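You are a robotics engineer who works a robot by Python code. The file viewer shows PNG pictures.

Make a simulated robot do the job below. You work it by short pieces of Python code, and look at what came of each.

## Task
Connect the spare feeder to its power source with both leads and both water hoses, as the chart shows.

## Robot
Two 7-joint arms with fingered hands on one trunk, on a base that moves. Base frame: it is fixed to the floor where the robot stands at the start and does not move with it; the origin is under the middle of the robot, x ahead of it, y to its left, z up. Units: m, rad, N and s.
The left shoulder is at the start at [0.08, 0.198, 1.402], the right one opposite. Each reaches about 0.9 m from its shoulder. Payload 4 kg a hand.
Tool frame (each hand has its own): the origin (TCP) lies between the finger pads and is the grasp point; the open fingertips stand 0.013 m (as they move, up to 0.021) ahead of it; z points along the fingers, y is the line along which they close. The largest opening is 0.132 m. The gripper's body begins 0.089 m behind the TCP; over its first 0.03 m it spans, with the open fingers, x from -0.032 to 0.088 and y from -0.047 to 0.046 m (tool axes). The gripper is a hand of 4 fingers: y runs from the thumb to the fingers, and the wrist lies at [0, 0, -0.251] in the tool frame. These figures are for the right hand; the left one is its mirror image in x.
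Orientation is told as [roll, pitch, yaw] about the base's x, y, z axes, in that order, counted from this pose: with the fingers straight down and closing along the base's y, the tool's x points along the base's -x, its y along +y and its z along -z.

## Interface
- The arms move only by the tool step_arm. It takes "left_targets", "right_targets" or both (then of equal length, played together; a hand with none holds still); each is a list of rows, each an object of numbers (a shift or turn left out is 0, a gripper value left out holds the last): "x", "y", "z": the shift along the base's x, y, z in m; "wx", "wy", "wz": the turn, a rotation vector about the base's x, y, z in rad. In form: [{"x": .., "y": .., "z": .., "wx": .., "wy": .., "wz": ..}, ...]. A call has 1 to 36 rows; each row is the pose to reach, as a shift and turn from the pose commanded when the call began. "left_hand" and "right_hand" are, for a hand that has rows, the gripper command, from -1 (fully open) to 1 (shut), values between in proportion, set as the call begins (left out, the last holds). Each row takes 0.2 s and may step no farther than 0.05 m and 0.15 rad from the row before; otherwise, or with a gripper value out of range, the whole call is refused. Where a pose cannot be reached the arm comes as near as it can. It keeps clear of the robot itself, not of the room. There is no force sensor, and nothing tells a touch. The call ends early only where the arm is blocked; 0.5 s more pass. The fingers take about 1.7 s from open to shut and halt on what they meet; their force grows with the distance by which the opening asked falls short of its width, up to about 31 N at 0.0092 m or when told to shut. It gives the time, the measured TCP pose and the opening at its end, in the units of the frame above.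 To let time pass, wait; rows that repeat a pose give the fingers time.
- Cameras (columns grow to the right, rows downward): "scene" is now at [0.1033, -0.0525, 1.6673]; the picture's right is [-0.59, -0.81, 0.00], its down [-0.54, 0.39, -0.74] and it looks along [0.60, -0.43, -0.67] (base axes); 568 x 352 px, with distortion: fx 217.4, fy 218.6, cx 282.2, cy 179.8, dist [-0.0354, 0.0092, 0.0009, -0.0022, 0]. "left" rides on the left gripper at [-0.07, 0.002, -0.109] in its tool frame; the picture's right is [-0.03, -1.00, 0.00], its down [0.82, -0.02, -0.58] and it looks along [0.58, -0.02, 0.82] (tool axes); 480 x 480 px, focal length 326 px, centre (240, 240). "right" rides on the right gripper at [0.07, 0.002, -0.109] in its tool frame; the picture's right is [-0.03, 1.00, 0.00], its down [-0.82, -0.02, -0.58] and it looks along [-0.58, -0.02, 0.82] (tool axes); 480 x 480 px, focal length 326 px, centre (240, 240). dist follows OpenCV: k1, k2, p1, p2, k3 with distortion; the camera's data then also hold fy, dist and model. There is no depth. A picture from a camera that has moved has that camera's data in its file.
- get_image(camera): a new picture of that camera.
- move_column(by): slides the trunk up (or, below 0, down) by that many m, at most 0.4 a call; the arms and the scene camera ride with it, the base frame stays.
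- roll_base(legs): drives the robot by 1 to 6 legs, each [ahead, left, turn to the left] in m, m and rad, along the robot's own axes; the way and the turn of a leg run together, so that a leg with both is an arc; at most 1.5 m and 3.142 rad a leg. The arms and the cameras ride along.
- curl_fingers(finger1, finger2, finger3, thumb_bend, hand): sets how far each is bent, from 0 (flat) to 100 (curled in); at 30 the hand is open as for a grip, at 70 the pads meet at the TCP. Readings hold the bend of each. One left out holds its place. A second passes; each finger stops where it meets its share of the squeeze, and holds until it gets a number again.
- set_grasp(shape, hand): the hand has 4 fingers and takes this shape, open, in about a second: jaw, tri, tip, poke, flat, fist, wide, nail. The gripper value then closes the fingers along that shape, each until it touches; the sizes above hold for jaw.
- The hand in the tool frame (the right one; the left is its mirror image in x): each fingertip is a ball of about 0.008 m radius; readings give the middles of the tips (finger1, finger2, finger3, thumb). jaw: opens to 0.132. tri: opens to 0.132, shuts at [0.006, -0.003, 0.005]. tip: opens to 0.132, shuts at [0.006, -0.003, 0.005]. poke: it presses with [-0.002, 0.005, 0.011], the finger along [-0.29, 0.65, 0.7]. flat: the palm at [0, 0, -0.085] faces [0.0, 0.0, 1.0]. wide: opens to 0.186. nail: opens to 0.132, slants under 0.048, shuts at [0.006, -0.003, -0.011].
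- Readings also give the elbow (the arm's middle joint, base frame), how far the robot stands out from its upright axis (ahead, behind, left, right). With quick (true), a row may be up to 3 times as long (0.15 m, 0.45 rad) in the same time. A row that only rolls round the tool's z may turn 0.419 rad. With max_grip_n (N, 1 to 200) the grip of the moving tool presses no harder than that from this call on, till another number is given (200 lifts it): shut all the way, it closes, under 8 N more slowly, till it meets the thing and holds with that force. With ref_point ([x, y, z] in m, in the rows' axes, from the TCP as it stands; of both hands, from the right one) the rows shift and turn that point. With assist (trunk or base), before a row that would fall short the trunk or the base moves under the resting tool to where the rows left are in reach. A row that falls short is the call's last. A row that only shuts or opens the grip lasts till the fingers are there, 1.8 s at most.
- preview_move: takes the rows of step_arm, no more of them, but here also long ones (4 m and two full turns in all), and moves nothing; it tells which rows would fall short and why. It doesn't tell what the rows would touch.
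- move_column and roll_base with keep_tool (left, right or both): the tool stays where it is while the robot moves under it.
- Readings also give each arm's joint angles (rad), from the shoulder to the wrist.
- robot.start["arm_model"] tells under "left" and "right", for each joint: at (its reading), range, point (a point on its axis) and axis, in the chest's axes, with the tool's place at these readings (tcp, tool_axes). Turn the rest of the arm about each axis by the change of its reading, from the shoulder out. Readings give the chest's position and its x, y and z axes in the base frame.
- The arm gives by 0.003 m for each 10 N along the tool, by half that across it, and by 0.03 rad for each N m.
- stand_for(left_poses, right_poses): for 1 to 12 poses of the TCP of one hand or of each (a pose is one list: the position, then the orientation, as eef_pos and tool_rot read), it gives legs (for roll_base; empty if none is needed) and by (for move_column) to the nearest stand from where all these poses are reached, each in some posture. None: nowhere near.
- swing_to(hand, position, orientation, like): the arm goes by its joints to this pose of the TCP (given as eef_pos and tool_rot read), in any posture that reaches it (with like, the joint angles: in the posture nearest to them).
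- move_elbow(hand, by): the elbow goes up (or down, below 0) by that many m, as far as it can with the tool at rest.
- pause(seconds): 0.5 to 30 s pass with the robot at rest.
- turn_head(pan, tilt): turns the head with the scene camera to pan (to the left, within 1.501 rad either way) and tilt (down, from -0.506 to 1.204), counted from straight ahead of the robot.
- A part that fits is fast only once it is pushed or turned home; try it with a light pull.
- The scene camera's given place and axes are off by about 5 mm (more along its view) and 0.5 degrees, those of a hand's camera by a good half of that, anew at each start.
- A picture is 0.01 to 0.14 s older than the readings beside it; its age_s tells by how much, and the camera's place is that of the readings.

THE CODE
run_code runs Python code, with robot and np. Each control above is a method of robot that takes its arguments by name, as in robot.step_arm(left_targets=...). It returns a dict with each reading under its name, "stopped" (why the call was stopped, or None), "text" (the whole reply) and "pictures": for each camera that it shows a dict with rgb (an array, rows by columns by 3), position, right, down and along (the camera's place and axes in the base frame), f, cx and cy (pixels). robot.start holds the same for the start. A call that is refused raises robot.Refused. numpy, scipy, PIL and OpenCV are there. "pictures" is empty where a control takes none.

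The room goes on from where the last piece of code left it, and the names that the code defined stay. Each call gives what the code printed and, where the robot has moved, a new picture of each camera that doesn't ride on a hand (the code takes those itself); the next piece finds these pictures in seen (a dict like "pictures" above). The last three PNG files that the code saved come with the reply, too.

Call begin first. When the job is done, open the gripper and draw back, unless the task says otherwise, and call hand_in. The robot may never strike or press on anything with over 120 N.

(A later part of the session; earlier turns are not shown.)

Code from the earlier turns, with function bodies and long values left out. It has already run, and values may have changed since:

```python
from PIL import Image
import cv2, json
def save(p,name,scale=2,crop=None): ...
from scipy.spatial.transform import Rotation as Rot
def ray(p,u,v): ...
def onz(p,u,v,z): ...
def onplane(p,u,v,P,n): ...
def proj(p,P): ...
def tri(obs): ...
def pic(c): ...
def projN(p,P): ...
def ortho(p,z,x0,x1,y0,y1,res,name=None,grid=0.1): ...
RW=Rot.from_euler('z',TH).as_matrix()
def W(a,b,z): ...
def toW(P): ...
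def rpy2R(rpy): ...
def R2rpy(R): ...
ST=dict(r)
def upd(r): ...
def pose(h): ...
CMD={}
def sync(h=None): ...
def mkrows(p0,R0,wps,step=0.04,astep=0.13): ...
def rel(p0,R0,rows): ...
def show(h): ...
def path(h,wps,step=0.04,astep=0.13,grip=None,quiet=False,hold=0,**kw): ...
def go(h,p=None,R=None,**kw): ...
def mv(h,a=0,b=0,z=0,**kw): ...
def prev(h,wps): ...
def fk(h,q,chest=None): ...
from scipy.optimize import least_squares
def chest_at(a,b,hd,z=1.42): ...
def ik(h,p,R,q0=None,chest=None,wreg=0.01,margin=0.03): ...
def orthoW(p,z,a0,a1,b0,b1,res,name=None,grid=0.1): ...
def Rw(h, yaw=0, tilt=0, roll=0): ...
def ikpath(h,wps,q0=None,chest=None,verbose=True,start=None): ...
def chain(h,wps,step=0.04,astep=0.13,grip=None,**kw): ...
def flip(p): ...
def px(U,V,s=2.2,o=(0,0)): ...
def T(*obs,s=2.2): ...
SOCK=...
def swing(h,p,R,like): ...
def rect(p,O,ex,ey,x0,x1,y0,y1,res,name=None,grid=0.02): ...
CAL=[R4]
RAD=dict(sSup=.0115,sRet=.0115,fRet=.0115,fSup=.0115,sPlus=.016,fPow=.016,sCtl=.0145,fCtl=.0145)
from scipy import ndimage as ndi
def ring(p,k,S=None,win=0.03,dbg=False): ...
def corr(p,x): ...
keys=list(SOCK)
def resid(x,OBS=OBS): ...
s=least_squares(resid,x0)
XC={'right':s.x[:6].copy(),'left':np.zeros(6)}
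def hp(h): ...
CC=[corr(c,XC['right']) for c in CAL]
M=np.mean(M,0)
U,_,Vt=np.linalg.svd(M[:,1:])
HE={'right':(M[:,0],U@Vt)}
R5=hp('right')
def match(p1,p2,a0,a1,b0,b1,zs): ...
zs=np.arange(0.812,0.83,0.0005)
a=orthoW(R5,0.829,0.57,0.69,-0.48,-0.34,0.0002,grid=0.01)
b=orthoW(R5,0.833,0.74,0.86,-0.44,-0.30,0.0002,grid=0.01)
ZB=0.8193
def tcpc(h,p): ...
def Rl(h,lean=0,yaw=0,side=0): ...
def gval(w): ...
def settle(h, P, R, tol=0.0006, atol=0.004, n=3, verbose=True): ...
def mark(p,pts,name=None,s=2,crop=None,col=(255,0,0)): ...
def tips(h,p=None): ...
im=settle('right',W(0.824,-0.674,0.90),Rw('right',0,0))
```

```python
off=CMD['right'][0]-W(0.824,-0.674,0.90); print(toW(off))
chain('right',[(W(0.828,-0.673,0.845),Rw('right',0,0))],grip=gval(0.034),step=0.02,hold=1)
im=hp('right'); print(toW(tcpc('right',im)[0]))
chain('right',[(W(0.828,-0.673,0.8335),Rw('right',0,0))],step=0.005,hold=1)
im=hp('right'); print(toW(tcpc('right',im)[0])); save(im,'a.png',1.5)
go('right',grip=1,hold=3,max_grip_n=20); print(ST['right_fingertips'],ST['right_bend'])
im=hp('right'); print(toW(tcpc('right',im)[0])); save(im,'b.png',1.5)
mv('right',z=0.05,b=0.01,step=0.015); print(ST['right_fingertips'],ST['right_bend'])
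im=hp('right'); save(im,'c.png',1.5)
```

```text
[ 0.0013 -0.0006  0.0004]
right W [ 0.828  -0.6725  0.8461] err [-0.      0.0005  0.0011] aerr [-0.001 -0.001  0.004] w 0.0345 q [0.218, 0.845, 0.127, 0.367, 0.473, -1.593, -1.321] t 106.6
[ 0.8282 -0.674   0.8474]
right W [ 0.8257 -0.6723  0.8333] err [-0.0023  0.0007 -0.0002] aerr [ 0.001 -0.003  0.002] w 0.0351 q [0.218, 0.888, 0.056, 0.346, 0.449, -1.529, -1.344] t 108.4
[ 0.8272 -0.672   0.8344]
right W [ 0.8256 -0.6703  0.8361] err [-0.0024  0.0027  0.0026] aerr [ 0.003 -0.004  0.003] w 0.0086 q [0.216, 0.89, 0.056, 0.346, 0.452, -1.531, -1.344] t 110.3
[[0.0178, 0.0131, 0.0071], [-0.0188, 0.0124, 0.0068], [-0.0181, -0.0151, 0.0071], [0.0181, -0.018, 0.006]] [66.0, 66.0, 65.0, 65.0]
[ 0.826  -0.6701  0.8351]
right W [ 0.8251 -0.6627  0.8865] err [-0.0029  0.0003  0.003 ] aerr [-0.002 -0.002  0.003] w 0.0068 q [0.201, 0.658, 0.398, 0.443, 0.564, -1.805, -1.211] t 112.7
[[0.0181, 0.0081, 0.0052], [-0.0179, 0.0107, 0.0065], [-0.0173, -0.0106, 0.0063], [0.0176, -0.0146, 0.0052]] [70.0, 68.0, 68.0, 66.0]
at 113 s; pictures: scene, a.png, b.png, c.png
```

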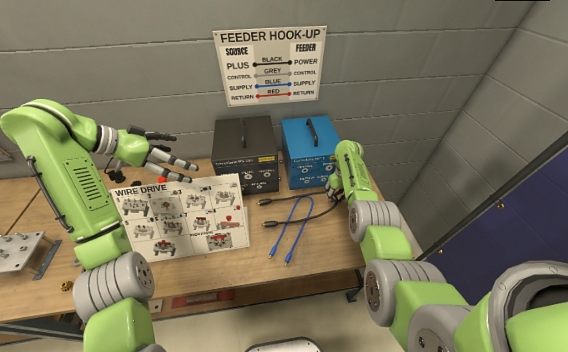

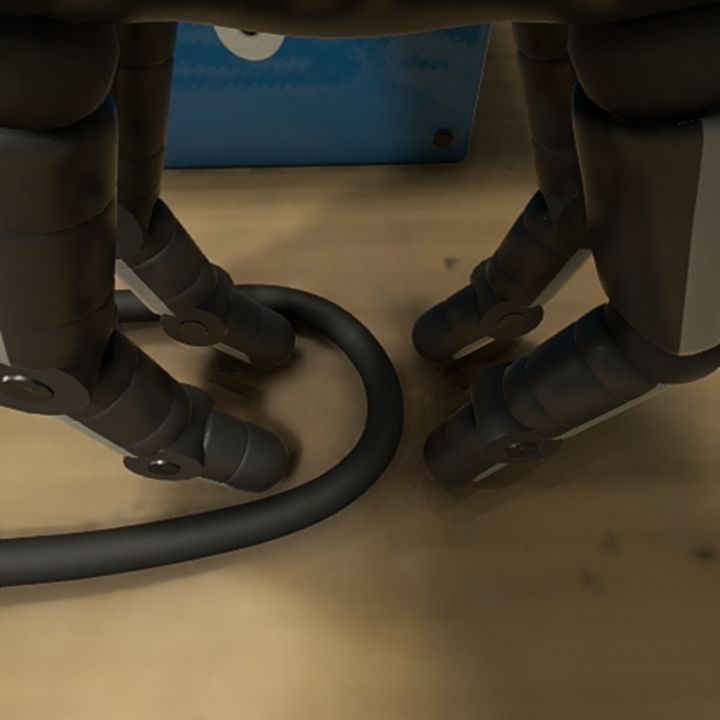

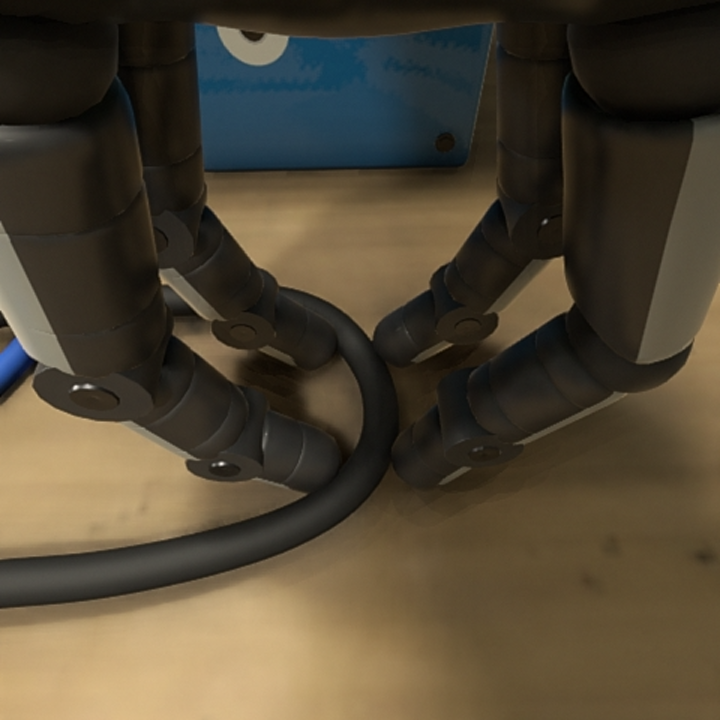

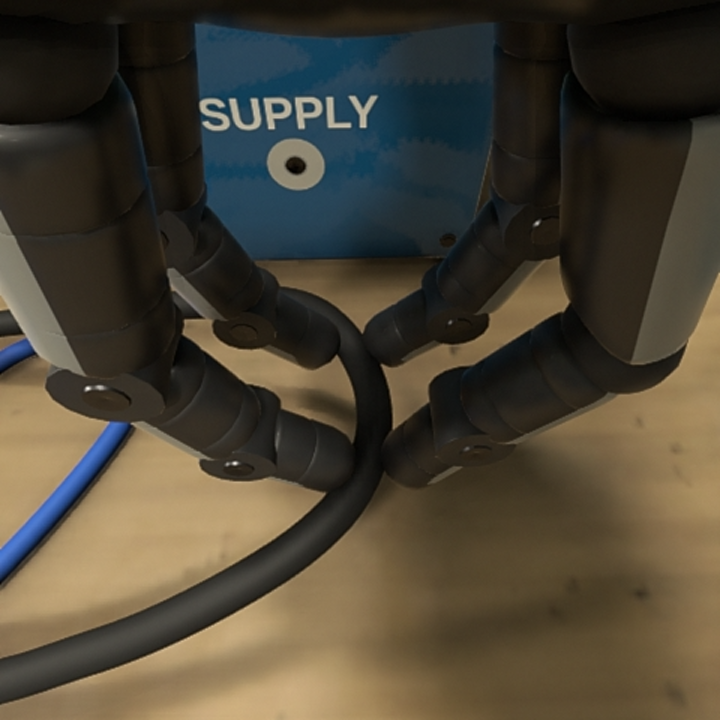

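```python
chain('left',[(W(0.64,-0.12,1.22),Rw('left',-75,35))])
chain('right',[(W(0.79,-0.62,0.98),Rl('right',5,0)),(W(0.75,-0.56,1.10),Rl('right',15,0))],step=0.02)
L=hp('left'); save(L,'a.png',1.5)
chain('right',[(W(0.73,-0.56,1.22),Rl('right',25,0))],step=0.02)
L=hp('left'); save(L,'b.png',1.5); save(hp('right'),'c.png',1.5); print(ST['right_fingertips'])
```

```text
left W [ 0.7145 -0.134   1.2323] err [ 0.0745 -0.014   0.0123] aerr [-0.0962 -0.0467  0.1675] w 0.1319 q [0.424, -0.068, 1.656, 0.686, 2.162, -2.885, -1.325] t 114.2
!! fell short
right W [ 0.7483 -0.5603  1.1017] err [-0.0017 -0.0003  0.0017] aerr [0.0019 0.0008 0.0065] w 0.0067 q [0.03, -0.168, 1.456, 0.885, 0.963, -2.457, -0.646] t 117.5
right W [ 0.729  -0.5602  1.2193] err [-0.001  -0.0002 -0.0007] aerr [0.0027 0.0023 0.0043] w 0.0067 q [0.033, -0.222, 1.686, 0.995, 1.187, -2.723, -0.426] t 119.8
[[0.0181, 0.0081, 0.0052], [-0.0179, 0.0107, 0.0065], [-0.018, -0.0108, 0.0062], [0.0185, -0.0108, 0.0039]]
at 121 s; pictures: scene, a.png, b.png, c.png
```

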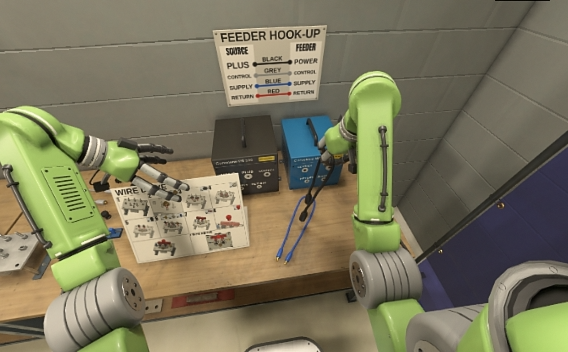

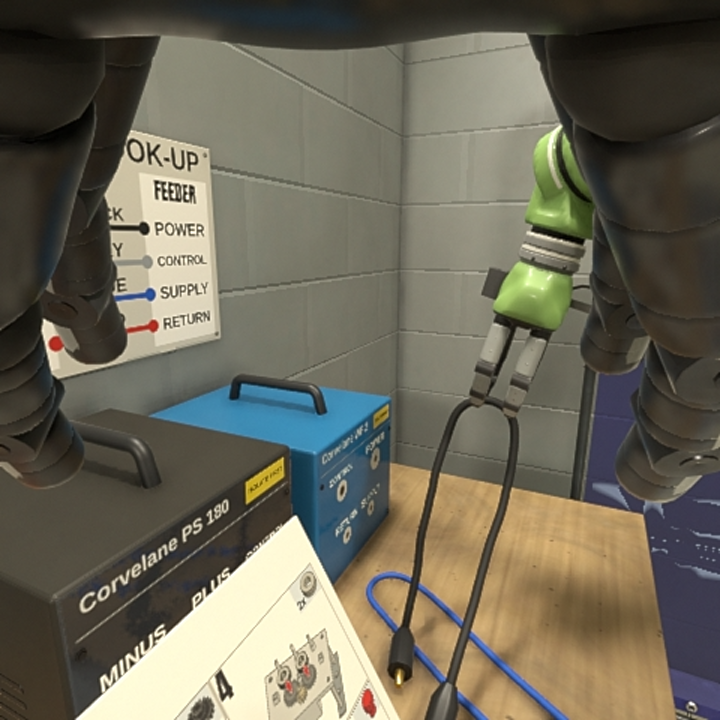

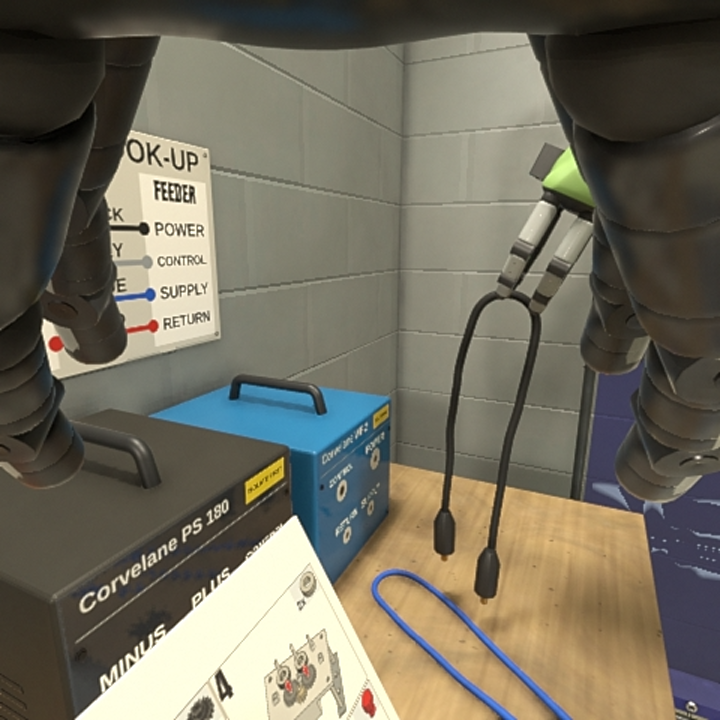

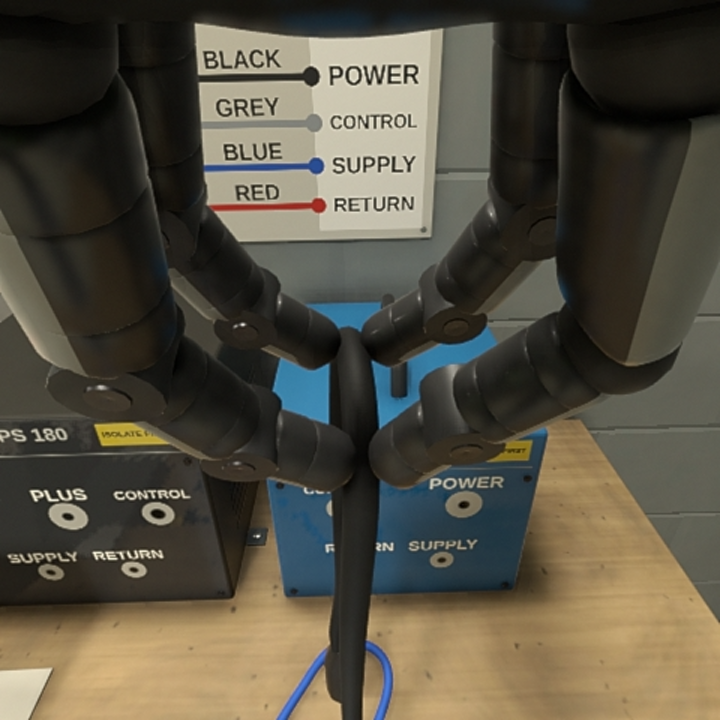

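```python
w1=[(W(0.80,-0.76,1.23),Rl('right',30,-45)),(W(0.93,-0.79,1.22),Rl('right',35,-90))]
w2=[(W(0.925,-0.79,1.18),Rl('right',35,-90)),(W(0.85,-0.79,1.13),Rl('right',28,-90)),(W(0.74,-0.79,1.03),Rl('right',15,-90)),(W(0.64,-0.79,0.92),Rl('right',5,-90)),(W(0.595,-0.79,0.86),Rl('right',0,-90))]
q,wst=ikpath('right',w1+w2)
if wst<0.003:
    chain('right',w1,step=0.02,astep=0.08); upd(robot.pause(seconds=1.5))
    save(hp('left'),'a.png',1.5)
    chain('right',w2,step=0.015)
    save(hp('left'),'b.png',1.5)
```

```text
0 [ 0.48  0.3   1.31  0.72  1.12 -2.35 -0.26] err 0.0000 0.0000 worst 0.0000 wrist [ 0.67 -0.76  1.45] elb [ 0.46 -0.65  1.26]
1 [ 0.44  0.83  0.8   0.44  0.82 -1.82  0.19] err 0.0000 0.0000 worst 0.0000 wrist [ 0.79 -0.79  1.43] elb [ 0.53 -0.67  1.31]
2 [ 0.44  0.73  0.81  0.5   0.8  -1.77  0.15] err 0.0000 0.0000 worst 0.0000 wrist [ 0.78 -0.79  1.39] elb [ 0.52 -0.67  1.28]
3 [ 0.48  0.42  1.03  0.6   0.86 -1.97  0.22] err 0.0000 0.0000 worst 0.0000 wrist [ 0.73 -0.79  1.35] elb [ 0.48 -0.66  1.24]
4 [ 0.54  0.06  1.19  0.71  0.87 -2.14  0.24] err 0.0000 0.0000 worst 0.0000 wrist [ 0.67 -0.79  1.27] elb [ 0.42 -0.64  1.19]
5 [ 0.6  -0.2   1.14  0.84  0.77 -2.1   0.12] err 0.0000 0.0000 worst 0.0000 wrist [ 0.62 -0.79  1.17] elb [ 0.37 -0.62  1.14]
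6 [ 0.63 -0.25  1.04  0.85  0.67 -2.02  0.04] err 0.0000 0.0000 worst 0.0000 wrist [ 0.59 -0.79  1.11] elb [ 0.35 -0.61  1.12]
right W [ 0.9278 -0.7898  1.22  ] err [-0.0022  0.0002  0.    ] aerr [-0.003  -0.0011 -0.0032] w 0.0068 q [0.436, 0.785, 0.894, 0.384, 0.808, -1.805, 0.182] t 129.3
right W [ 0.5927 -0.7903  0.8609] err [-0.0023 -0.0003  0.0009] aerr [ 0.003  -0.004  -0.0032] w 0.0058 q [0.642, -0.319, 1.197, 0.721, 0.639, -1.946, -0.007] t 139.3
at 139 s; pictures: scene, a.png, b.png
```

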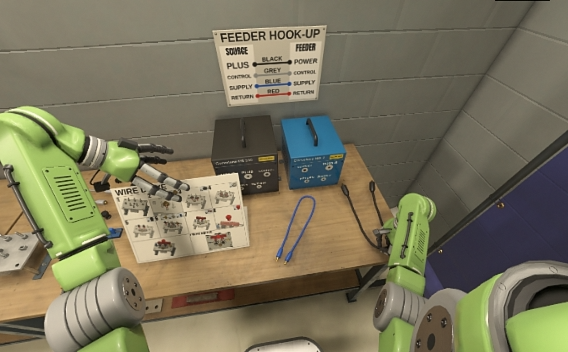

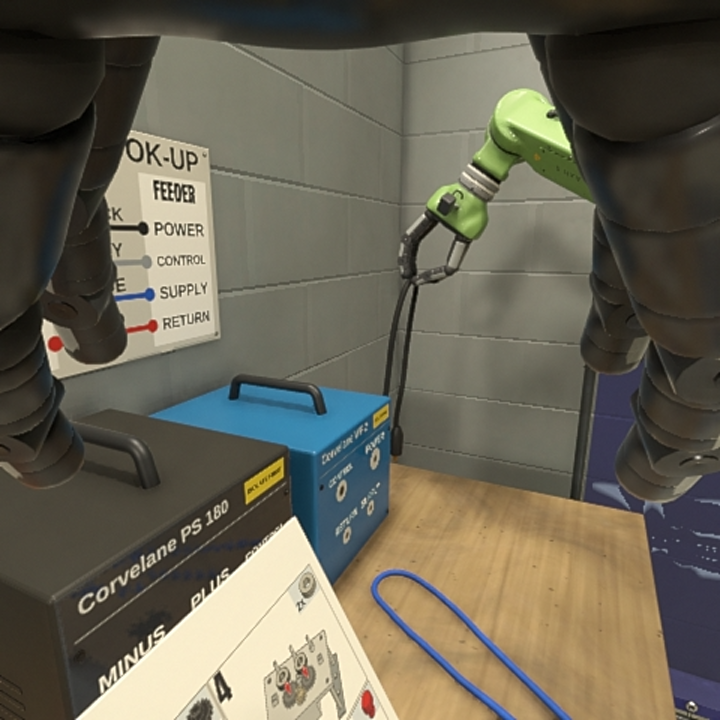

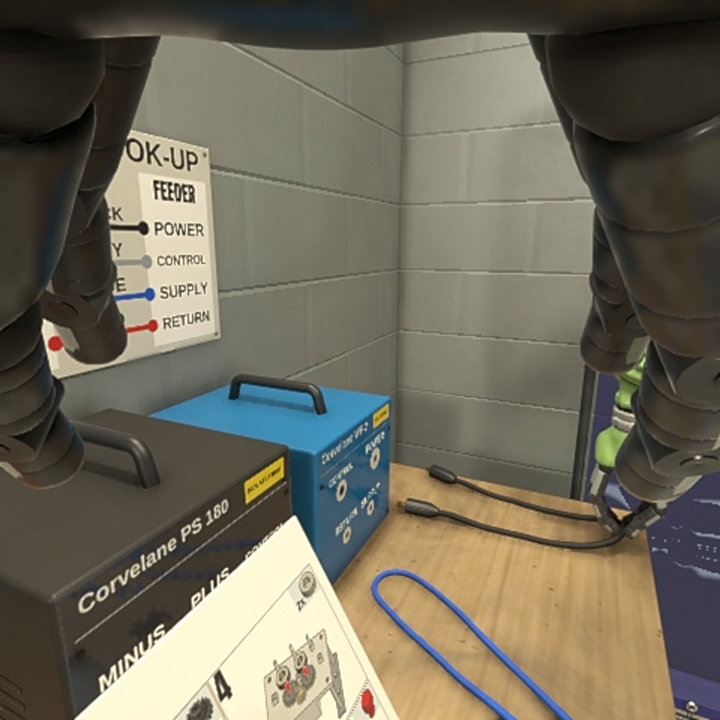

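```python
S=seen['scene']; orthoW(S,ZB+0.008,0.45,1.1,-1.0,-0.25,0.001,'a.png',grid=0.05);
```

```text
at 139 s; pictures: a.png
```

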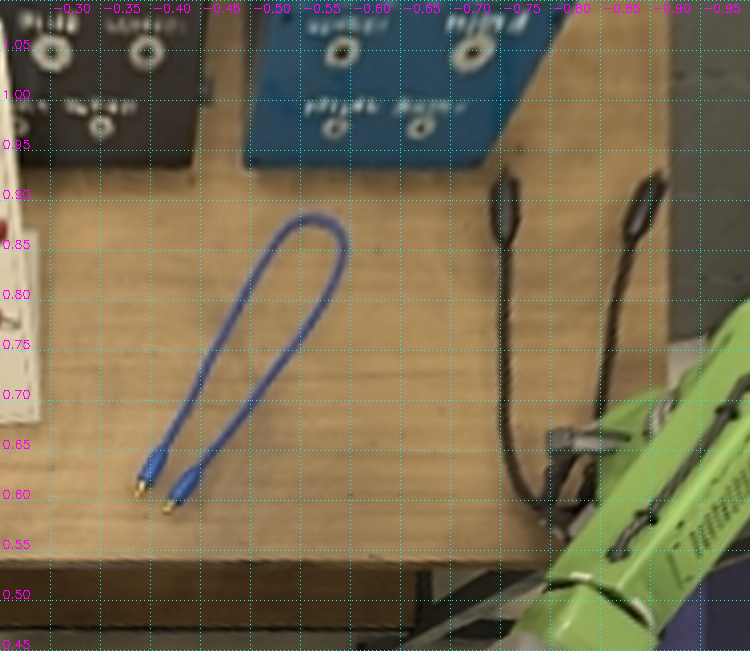

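```python
up=[(W(0.66,-0.78,0.95),Rl('right',5,-90)),(W(0.76,-0.77,1.08),Rl('right',15,-90)),(W(0.85,-0.765,1.19),Rl('right',28,-90)),(W(0.90,-0.75,1.215),Rl('right',33,-90))]
chain('right',up,step=0.015); upd(robot.pause(seconds=2))
w2=[(W(0.90,-0.75,1.185),Rl('right',33,-90)),(W(0.82,-0.75,1.135),Rl('right',26,-90)),(W(0.72,-0.75,1.04),Rl('right',15,-90)),(W(0.62,-0.75,0.92),Rl('right',5,-90)),(W(0.585,-0.75,0.86),Rl('right',0,-90))]
chain('right',w2,step=0.015)
S=pic('scene'); orthoW(S,ZB+0.008,0.45,1.1,-1.0,-0.25,0.001,'a.png',grid=0.05);
```

```text
right W [ 0.9012 -0.7522  1.2157] err [ 0.0012 -0.0022  0.0007] aerr [-0.004  -0.002   0.0008] w 0.0057 q [0.389, 0.586, 1.14, 0.384, 0.817, -1.901, 0.276] t 147.0
right W [ 0.5828 -0.7503  0.8628] err [-0.0022 -0.0003  0.0028] aerr [ 0.     -0.003   0.0008] w 0.0052 q [0.569, -0.504, 1.349, 0.735, 0.62, -1.918, 0.049] t 156.9
at 157 s; pictures: scene, a.png
```

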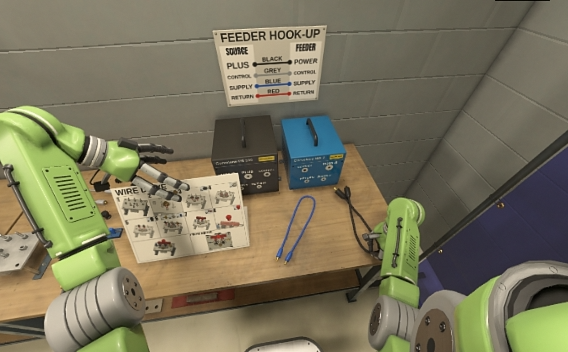

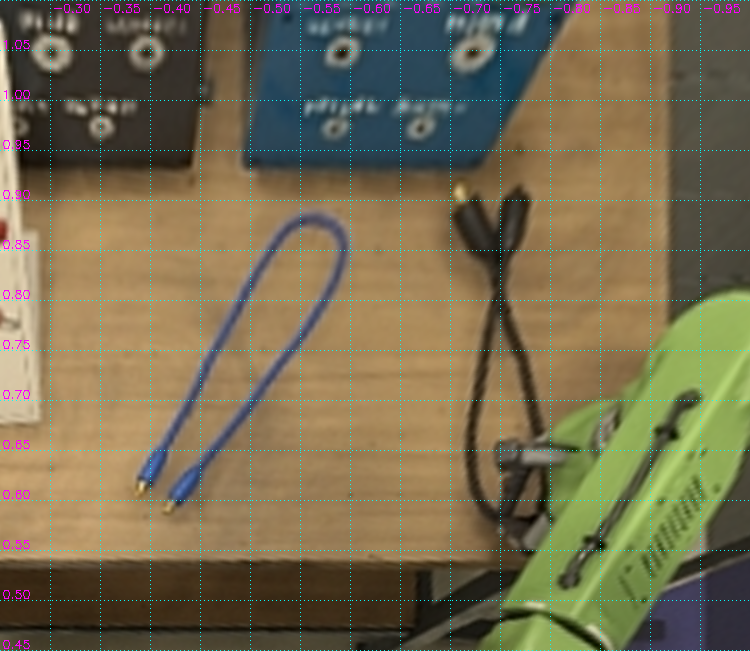

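```python
chain('right',[(W(0.585,-0.755,0.838),Rl('right',0,-90))],step=0.01)
go('right',grip=gval(0.04),hold=3)
mv('right',z=0.10,step=0.02)
chain('right',[(W(0.70,-0.72,1.0),Rw('right',0,0))],grip=-1)
im=hp('right'); save(im,'a.png',2)
chain('right',[(W(0.76,-0.52,0.98),Rw('right',0,-5))])
R6=hp('right'); orthoW(R6,ZB+0.004,0.70,0.94,-0.66,-0.40,0.0003,'b.png',grid=0.02);
```

```text
right W [ 0.5815 -0.7547  0.8403] err [-0.0035  0.0003  0.0023] aerr [0.001  0.001  0.0018] w 0.0044 q [0.578, -0.456, 1.278, 0.709, 0.588, -1.854, 0.009] t 157.9
right W [ 0.5821 -0.7548  0.8399] err [-0.0029  0.0002  0.0019] aerr [-0.001   0.002   0.0018] w 0.0411 q [0.578, -0.445, 1.269, 0.703, 0.583, -1.848, 0.005] t 160.1
right W [ 0.5824 -0.755   0.9377] err [-0.0026  0.     -0.0003] aerr [-0.004   0.001   0.0018] w 0.041 q [0.578, -0.565, 1.567, 0.728, 0.738, -2.142, 0.162] t 161.6
right W [ 0.6977 -0.7201  1.0008] err [-0.0023 -0.0001  0.0008] aerr [-0.003 -0.     0.002] w 0.1317 q [0.377, -0.052, 1.319, 0.609, 0.902, -2.395, -1.047] t 164.6
right W [ 0.7604 -0.5165  0.9782] err [ 0.0004  0.0035 -0.0018] aerr [ 0.001   0.0027 -0.0001] w 0.1317 q [-0.059, 0.216, 1.164, 0.347, 0.838, -2.285, -0.679] t 167.0
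at 167 s; pictures: scene, a.png, b.png
```

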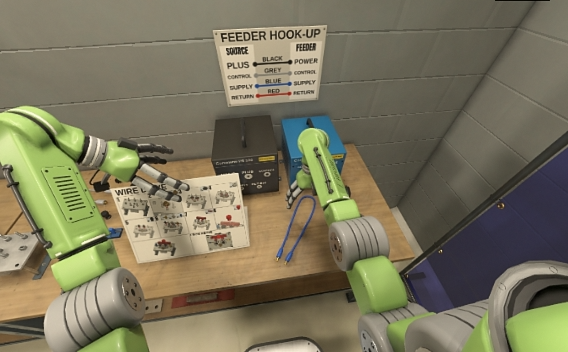

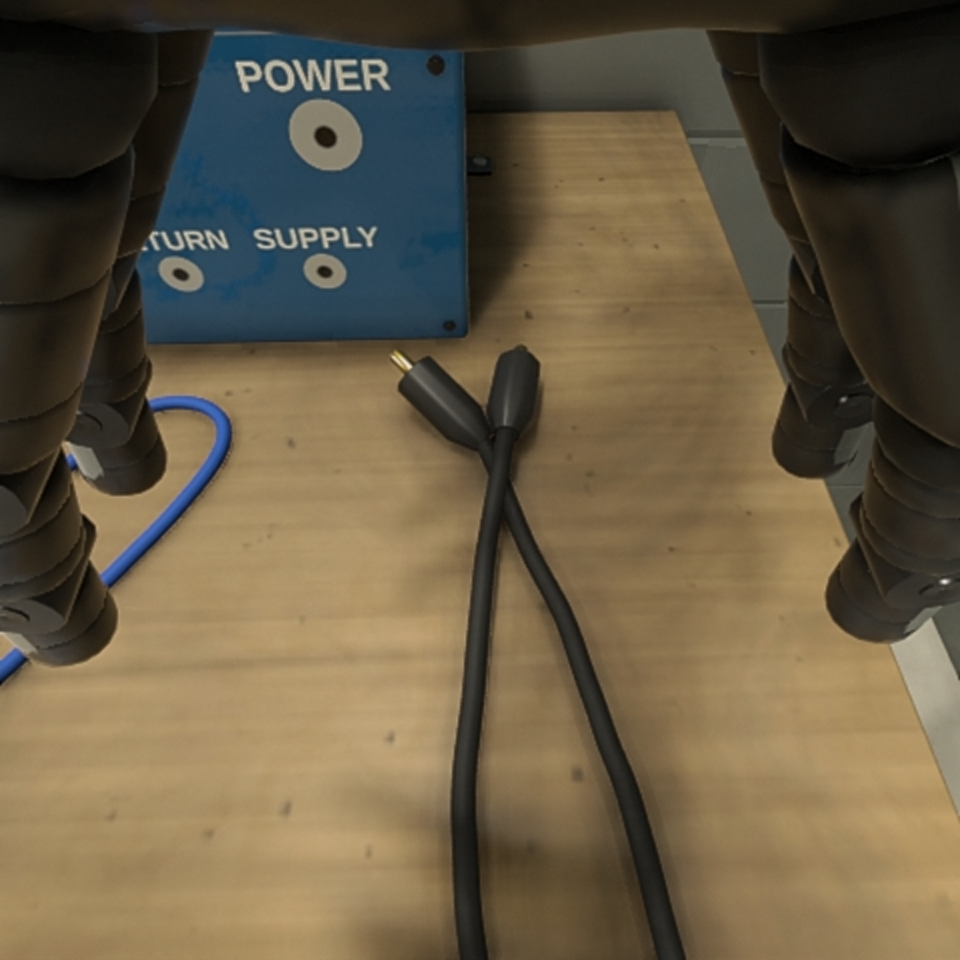

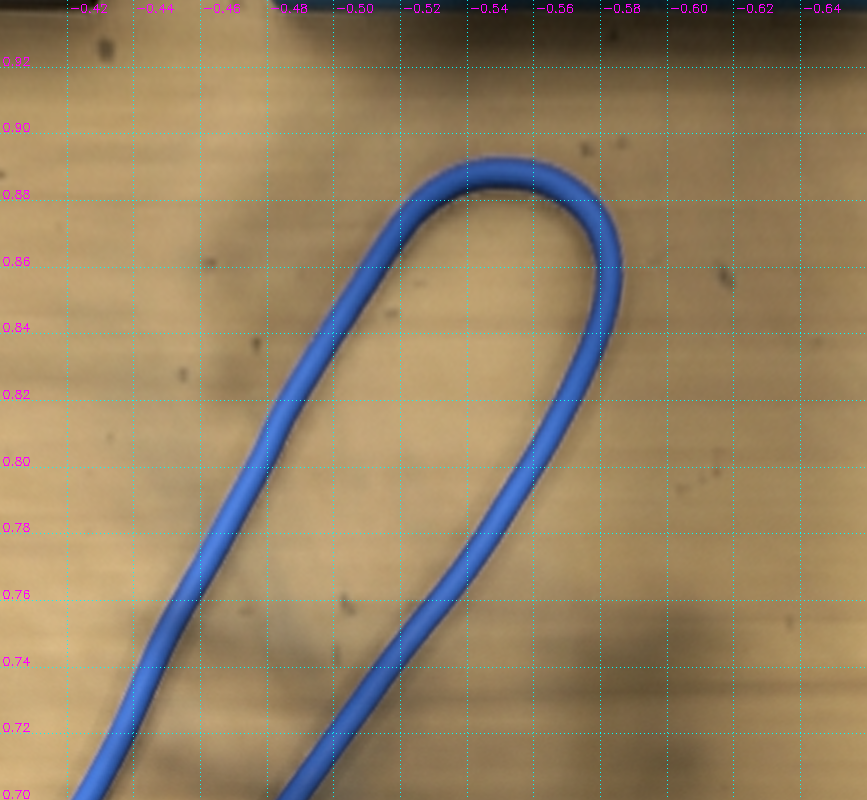

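```python
w=[(W(0.68,-0.50,0.96),Rw('right',70,0)),(W(0.63,-0.44,0.90),Rw('right',140,5))]
q,wst=ikpath('right',w)
if wst<0.003:
    chain('right',w,grip=gval(0.06),hold=1)
    R7=hp('right'); save(R7,'a.png',2); orthoW(R7,ZB+0.0075,0.56,0.70,-0.50,-0.35,0.0002,'b.png',grid=0.01);
```

```text
0 [-0.11 -0.26  1.23  0.9   0.91 -2.4  -1.77] err 0.0000 0.0000 worst 0.0000 wrist [ 0.68 -0.5   1.21] elb [ 0.38 -0.53  1.15]
1 [-0.24 -0.28  0.96  1.14  0.97 -2.38 -2.86] err 0.0000 0.0000 worst 0.0000 wrist [ 0.65 -0.45  1.15] elb [ 0.35 -0.53  1.11]
right W [ 0.6271 -0.4394  0.9005] err [-0.0029  0.0006  0.0005] aerr [ 0.0014 -0.0015 -0.0006] w 0.0601 q [-0.246, -0.318, 1.021, 1.105, 0.951, -2.356, -2.871] t 171.6
at 172 s; pictures: scene, a.png, b.png
```

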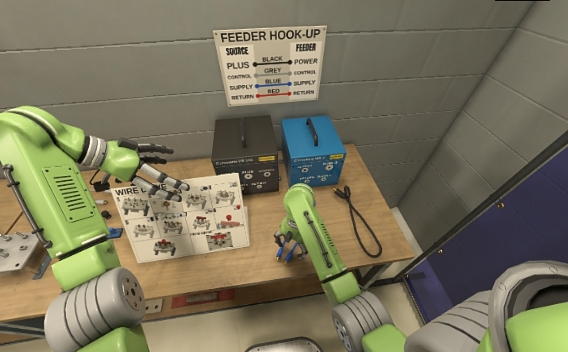

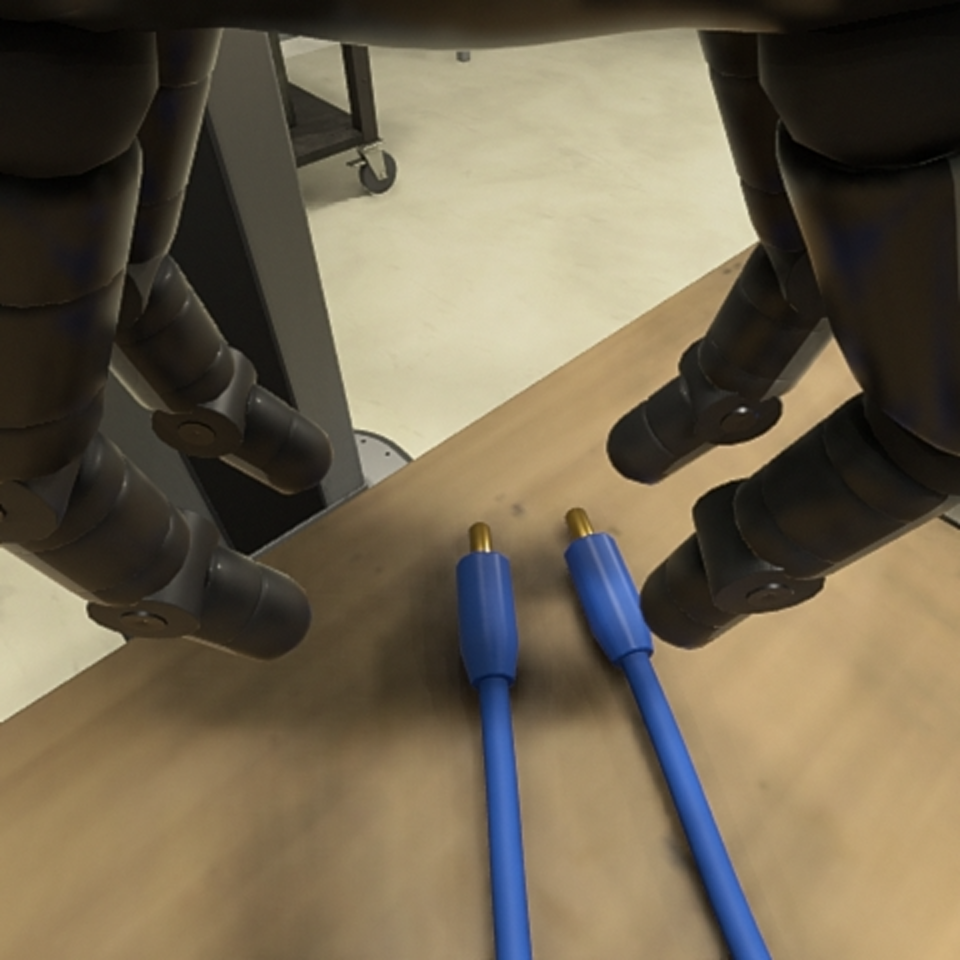

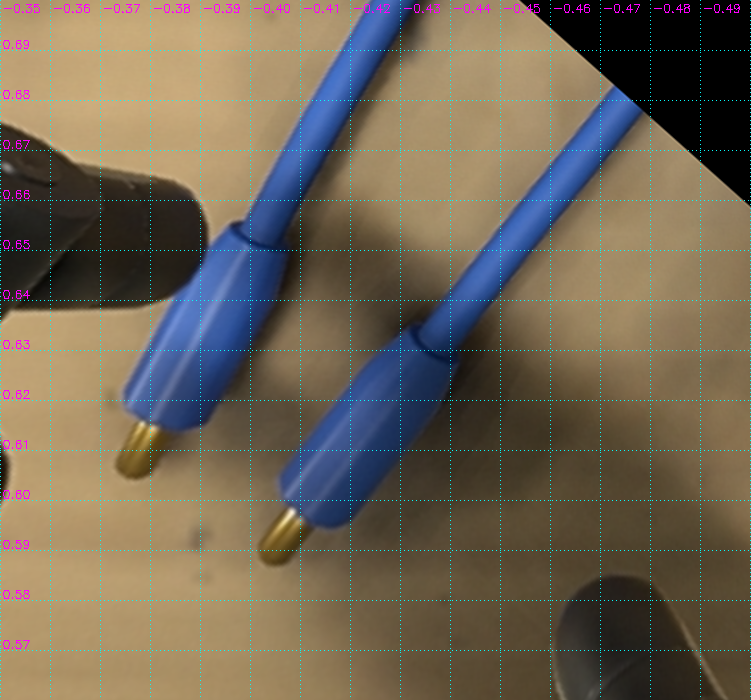

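```python
SHAPE={'water':dict(R=.008,L1=.028,L2=.040,r2=.005,rp=.00275,Lp=.014),'black':dict(R=.013,L1=.041,L2=.058,r2=.007,rp=.004,Lp=.015),
       'grey':dict(R=.011,L1=.034,L2=.048,r2=.006,rp=.005,Lp=.012)}
def dirW(yaw,pitch): y,p=np.radians([yaw,pitch]); return W(np.cos(y)*np.cos(p),np.sin(y)*np.cos(p),np.sin(p))
def circ(F,d,s,r,n=48):
    e1=np.cross(d,[0,0,1.]); e1/=np.linalg.norm(e1); e2=np.cross(e1,d); a=np.linspace(0,2*np.pi,n,endpoint=False)
    return F-d*s+r*(np.outer(np.cos(a),e1)+np.outer(np.sin(a),e2))
def pj(p,P):
    q=P-p['position']; z=q@p['along']; return np.c_[p['cx']+p['f']*(q@p['right'])/z,p['cy']+p['f']*(q@p['down'])/z]
from scipy.spatial import ConvexHull
def hulls(p,F,d,S):
    b=pj(p,np.vstack([circ(F,d,0,S['R']),circ(F,d,S['L1'],S['R']),circ(F,d,S['L2'],S['r2'])]))
    n=pj(p,np.vstack([circ(F,d,0,S['rp']),circ(F,d,-S['Lp']+0.001,S['rp']),circ(F,d,-S['Lp'],S['rp']-0.0007)]))
    return ConvexHull(b),ConvexHull(n)
def sd(H,U): return (U@H.equations[:,:2].T+H.equations[:,2]).max(1)
def samples(H,step=1.5):
    V=H.points[H.vertices]; V=np.vstack([V,V[:1]]); L=np.r_[0,np.cumsum(np.linalg.norm(np.diff(V,axis=0),axis=1))]
    t=np.arange(0,L[-1],step); U=np.c_[np.interp(t,L,V[:,0]),np.interp(t,L,V[:,1])]
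    N=H.equations[(U@H.equations[:,:2].T+H.equations[:,2]).argmax(1),:2]; return U,N
def edges(p,F,d,S,rng,occ=None,minc=7):
    Hb,Hn=hulls(p,F,d,S); im=p.setdefault('lin',p['rgb'].astype(float)); out=[]
    for j,H in enumerate((Hb,Hn)):
        U,N=samples(H,1.5 if j==0 else 0.8); keep=sd((Hn,Hb)[j],U)>1.5
        rear=pj(p,np.array([F-d*S['L2'],F-d*(S['L2']+0.02)])); ax=rear[1]-rear[0]; ax/=np.linalg.norm(ax)
        wc=S['r2']*p['f']/((F-d*S['L2']-p['position'])@p['along'])
        if j==0: keep&=~((abs((U-rear[0])@[ax[1],-ax[0]])<wc*0.95)&((U-rear[0])@ax>-wc))
        keep&=(U.min(1)>4)&(U.max(1)<475)
        if occ is not None:
            for c,r in occ: keep&=np.linalg.norm(U-c,axis=1)>r
        U,N=U[keep],N[keep]
        if len(U)==0: out.append(np.zeros((0,2))); continue
        t=np.arange(-rng,rng+.01,0.25); Q=U[:,None]+t[None,:,None]*N[:,None]
        c=np.stack([ndi.map_coordinates(im[...,k],[Q[...,1],Q[...,0]],order=1) for k in range(3)],-1)
        g=np.linalg.norm(ndi.gaussian_filter1d(c,2.5,axis=1,order=1,mode='nearest'),axis=-1)*4
        i=(g*np.exp(-0.5*(t/rng/1.2)**2)).argmax(1); ok=(g.max(1)>minc)&(i>1)&(i<len(t)-2)
        wgt=np.clip(g-0.7*g[np.arange(len(U)),i][:,None],0,None)*(abs(t[None]-t[i][:,None])<1.3)+1e-9
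        e=(wgt*t).sum(1)/wgt.sum(1)
        out.append((U+e[:,None]*N)[ok])
    return out
def fitplug(ims,x,S,free=(1,1,1,1,1),prior=(.004,.004,.004,6,6),shape=(),rngs=(4,3,2,2),occ=None,x0=None):
    x=np.array(x,float); x0=x.copy() if x0 is None else np.array(x0,float); S=dict(S); fr=np.array(free,bool); sc=np.array([.001,.001,.001,1,1])
    def unpack(v):
        y=x.copy(); y[fr]=v[:fr.sum()]*sc[fr]; S2=dict(S)
        for k,u in zip(shape,v[fr.sum():]): S2[k]=u*.001
        return y,S2
    for rng in rngs:
        E=[edges(p,W(*x[:3]),dirW(*x[3:]),S,rng,None if occ is None else occ[i]) for i,p in enumerate(ims)]
        def f(v):
            y,S2=unpack(v); r=[]
            for p,e in zip(ims,E):
                for H,U in zip(hulls(p,W(*y[:3]),dirW(*y[3:]),S2),e):
                    if len(U): r.append(sd(H,U))
            return np.r_[np.concatenate(r),(y-x0)/np.array(prior)]
        s=least_squares(f,np.r_[x[fr]/sc[fr],[S[k]*1000 for k in shape]],loss='soft_l1',f_scale=0.35,diff_step=1e-5,x_scale=1.0)
        x,S=unpack(s.x)
    return x,S,float(np.median(abs(s.fun))),E
def overlay(p,x,S,E=None,s=6,half=70,extra=(),name=None):
    F,d=W(*x[:3]),dirW(*x[3:]); c=pj(p,np.array([F-d*S['L1']*0.4]))[0]; o=np.clip(np.round(c-half).astype(int),0,480-2*half)
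    im=cv2.resize(np.ascontiguousarray(p['rgb'][o[1]:o[1]+2*half,o[0]:o[0]+2*half]),None,fx=s,fy=s,interpolation=cv2.INTER_CUBIC)
    im=(255*(im/255.)**0.7).astype('u1')
    cv=lambda U:np.round((U-o+.5)*s-.5).astype(int)
    for H in hulls(p,F,d,S):
        for u in cv(samples(H,1.0)[0]): cv2.circle(im,tuple(int(a) for a in u),1,(255,0,0),-1)
    if E is not None:
        for U in E:
            for u in cv(U): cv2.circle(im,tuple(int(a) for a in u),0,(0,255,0),-1)
    for P in extra:
        u=cv(pj(p,np.array([P])))[0]; cv2.drawMarker(im,(int(u[0]),int(u[1])),(0,255,255),cv2.MARKER_CROSS,11,1)
    if name: Image.fromarray(im).save(name)
    return im
R5c=R5
xa,Sa,e,Ea=fitplug([R5],[0.603,-0.414,ZB+0.0077,149,0],SHAPE['water'],free=(1,1,0,1,0),shape=('R','L1','L2','r2','rp','Lp')); print(xa,Sa,e)
xb,Sb,e,Eb=fitplug([R7],[0.601,-0.4135,ZB+0.0077,142,0],Sa,free=(1,1,0,1,0),shape=('R','rp')); print(xb,Sb,e)
Image.fromarray(np.hstack([overlay(R5,xa,Sa,Ea[0],half=55),overlay(R7,xb,Sb,Eb[0],half=55)])).save('a.png')
```

```text
[  0.6032  -0.414    0.827  147.0086   0.    ] {'R': np.float64(0.008249253417779578), 'L1': np.float64(0.027114779942995826), 'L2': np.float64(0.037219104760398344), 'r2': np.float64(0.0059447639611178524), 'rp': np.float64(0.0008189017354034519), 'Lp': np.float64(0.015307629163445411)} 0.0638364771877491
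[  0.6013  -0.4136   0.827  141.878    0.    ] {'R': np.float64(0.008503232181442544), 'L1': np.float64(0.027114779942995826), 'L2': np.float64(0.037219104760398344), 'r2': np.float64(0.0059447639611178524), 'rp': np.float64(0.0012883571435413697), 'Lp': np.float64(0.015307629163445411)} 0.11213560553900948
at 172 s; pictures: a.png
```

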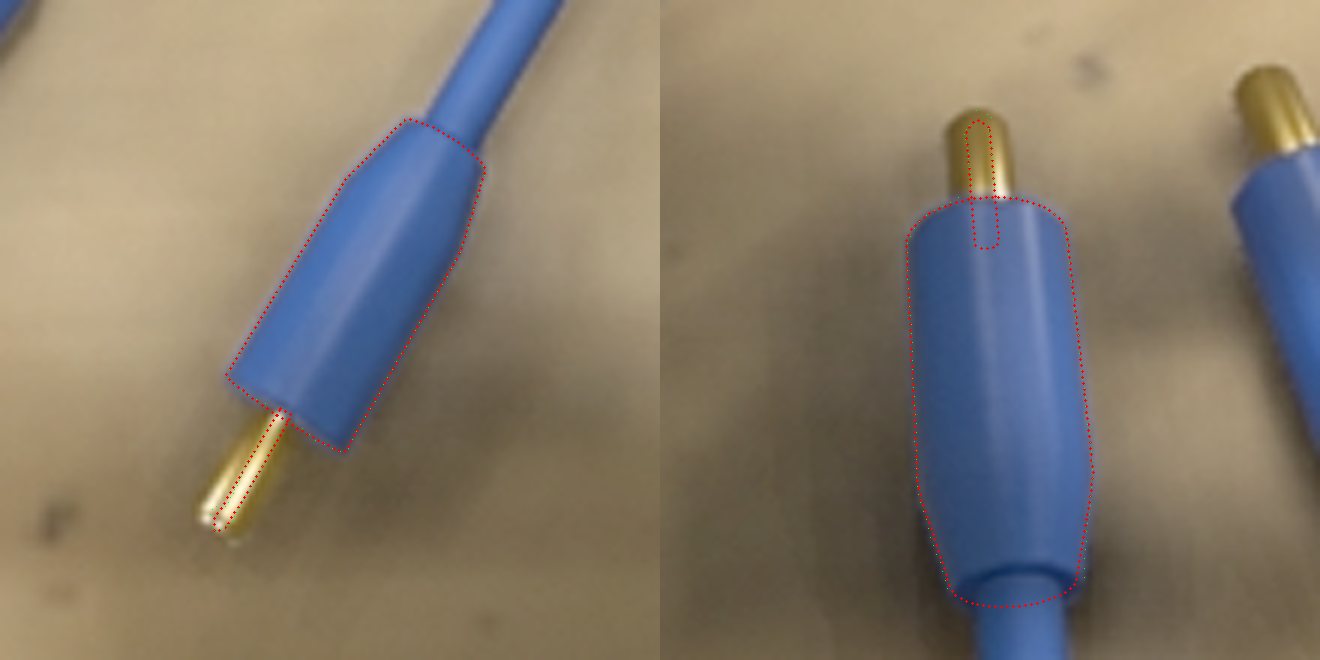

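```python
SHAPE['water']=dict(R=.0083,L1=.027,L2=.038,r2=.0058,rp=.0033,Lp=.015)
_edges=edges
USEPIN=False
def edges(p,F,d,S,rng,occ=None,minc=7):
    o=_edges(p,F,d,S,rng,occ,minc)
    if not USEPIN: o[1]=np.zeros((0,2))
    return o
def grasp_pose(h,x,dfront,tilt,clear=0.0005,zb=None):
    zb=ZB if zb is None else zb
    R=Rw(h,x[3],tilt); sg=-1 if h=='right' else 1
    F=W(*x[:3]); d=dirW(x[3],0); c=F-d*dfront
    P=c-R@np.array([sg*0.018,0,0.0055])
    low=min((R@np.array([s*0.018,0,0.0055]))[2] for s in(-1,1))
    P[2]=zb+0.008+clear-low
    return P,R
def servo(h,P,R,n=3,tol=0.0005,gain=0.8,verbose=True):
    for i in range(n+1):
        im=hp(h); p,Rm=tcpc(h,im); p2,R2=pose(h)
        p=0.7*p+0.3*p2
        e=P-p; w=Rot.from_matrix(R@Rm.T).as_rotvec()
        if verbose: print(' servo',i,'e',np.round(toW(e)*1000,1),'w',np.round(toW(w)*1000,1))
        if np.linalg.norm(e)<tol or i==n or np.linalg.norm(e)>0.012: break
        path(h,[(CMD[h][0]+e*gain,None)],quiet=True,hold=2)
    return im
PG,RG=grasp_pose('right',xb,0.018,5); print(toW(PG))
chain('right',[(PG+[0,0,0.03],RG)],grip=gval(0.027),hold=3,step=0.02)
chain('right',[(PG+[0,0,0.018],RG)],hold=2,step=0.01)
im=servo('right',PG+[0,0,0.018],RG)
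xb,_,e,E=fitplug([im],xb,SHAPE['water'],free=(1,1,0,1,0)); print(xb,e)
overlay(im,xb,SHAPE['water'],E[0],half=100,s=4,extra=tips('right',im),name='a.png');
```

```text
[ 0.6299 -0.4361  0.8348]
right W [ 0.6293 -0.437   0.8673] err [-0.0006 -0.001   0.0025] aerr [-0.0013  0.0032 -0.002 ] w 0.0253 q [-0.255, -0.264, 0.901, 1.094, 0.871, -2.238, -2.978] t 173.1
right W [ 0.6272 -0.4339  0.8542] err [-0.0027  0.0022  0.0014] aerr [-0.0013  0.0032 -0.002 ] w 0.0259 q [-0.257, -0.253, 0.864, 1.093, 0.843, -2.192, -3.005] t 174.0
 servo 0 e [ 3.3 -2.6 -1.9] w [-0.2 -2.1  3. ]
 servo 1 e [1.4 1.4 1.7] w [ 1.2 -3.8  3. ]
 servo 2 e [ 0.5 -0.3 -1.7] w [ 3.3 -2.2  2.1]
 servo 3 e [-1.3 -0.1  0.9] w [ 0.2 -2.2  2.6]
[  0.6014  -0.4129   0.827  141.8106   0.    ] 0.48648650901128576
at 176 s; pictures: scene, a.png
```

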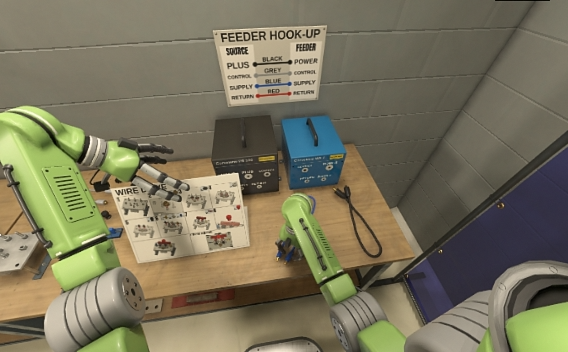

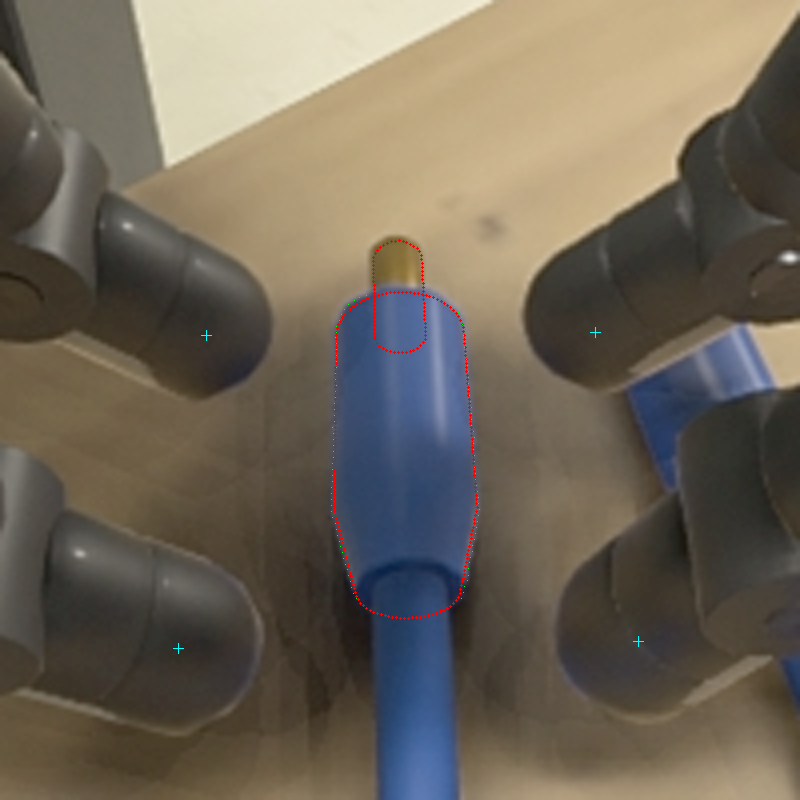

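```python
mv('right',z=0.07)
chain('right',[(W(0.70,-0.52,0.94),Rw('right',70,0)),(W(0.82,-0.57,0.90),Rw('right',8,0))],grip=gval(0.03))
chain('right',[(W(0.858,-0.580,0.86),Rw('right',8,0))],step=0.02,hold=2)
im=hp('right'); print(toW(tcpc('right',im)[0]))
P,R=CMD['right']
mark(im,[P+R@np.array([sx*0.018,0,0])+[0,0,ZB+0.0035-P[2]] for sx in(-1,0,1)],'a.png');
```

```text
right W [ 0.6316 -0.4376  0.9228] err [-0.0025 -0.0004  0.0015] aerr [-0.0022 -0.0012 -0.0022] w 0.0258 q [-0.246, -0.297, 1.049, 1.114, 1.037, -2.475, -2.812] t 177.0
right W [ 0.8183 -0.5716  0.899 ] err [-0.0017 -0.0016 -0.001 ] aerr [-0.0011  0.0009 -0.0016] w 0.0287 q [0.042, 0.483, 0.674, 0.391, 0.597, -1.873, -1.154] t 181.3
right W [ 0.8567 -0.5813  0.861 ] err [-0.0013 -0.0013  0.001 ] aerr [-0.0009 -0.0011  0.0004] w 0.0287 q [0.056, 1.068, -0.066, 0.271, 0.438, -1.504, -1.328] t 183.3
[ 0.8566 -0.5804  0.86  ]
at 183 s; pictures: scene, a.png
```

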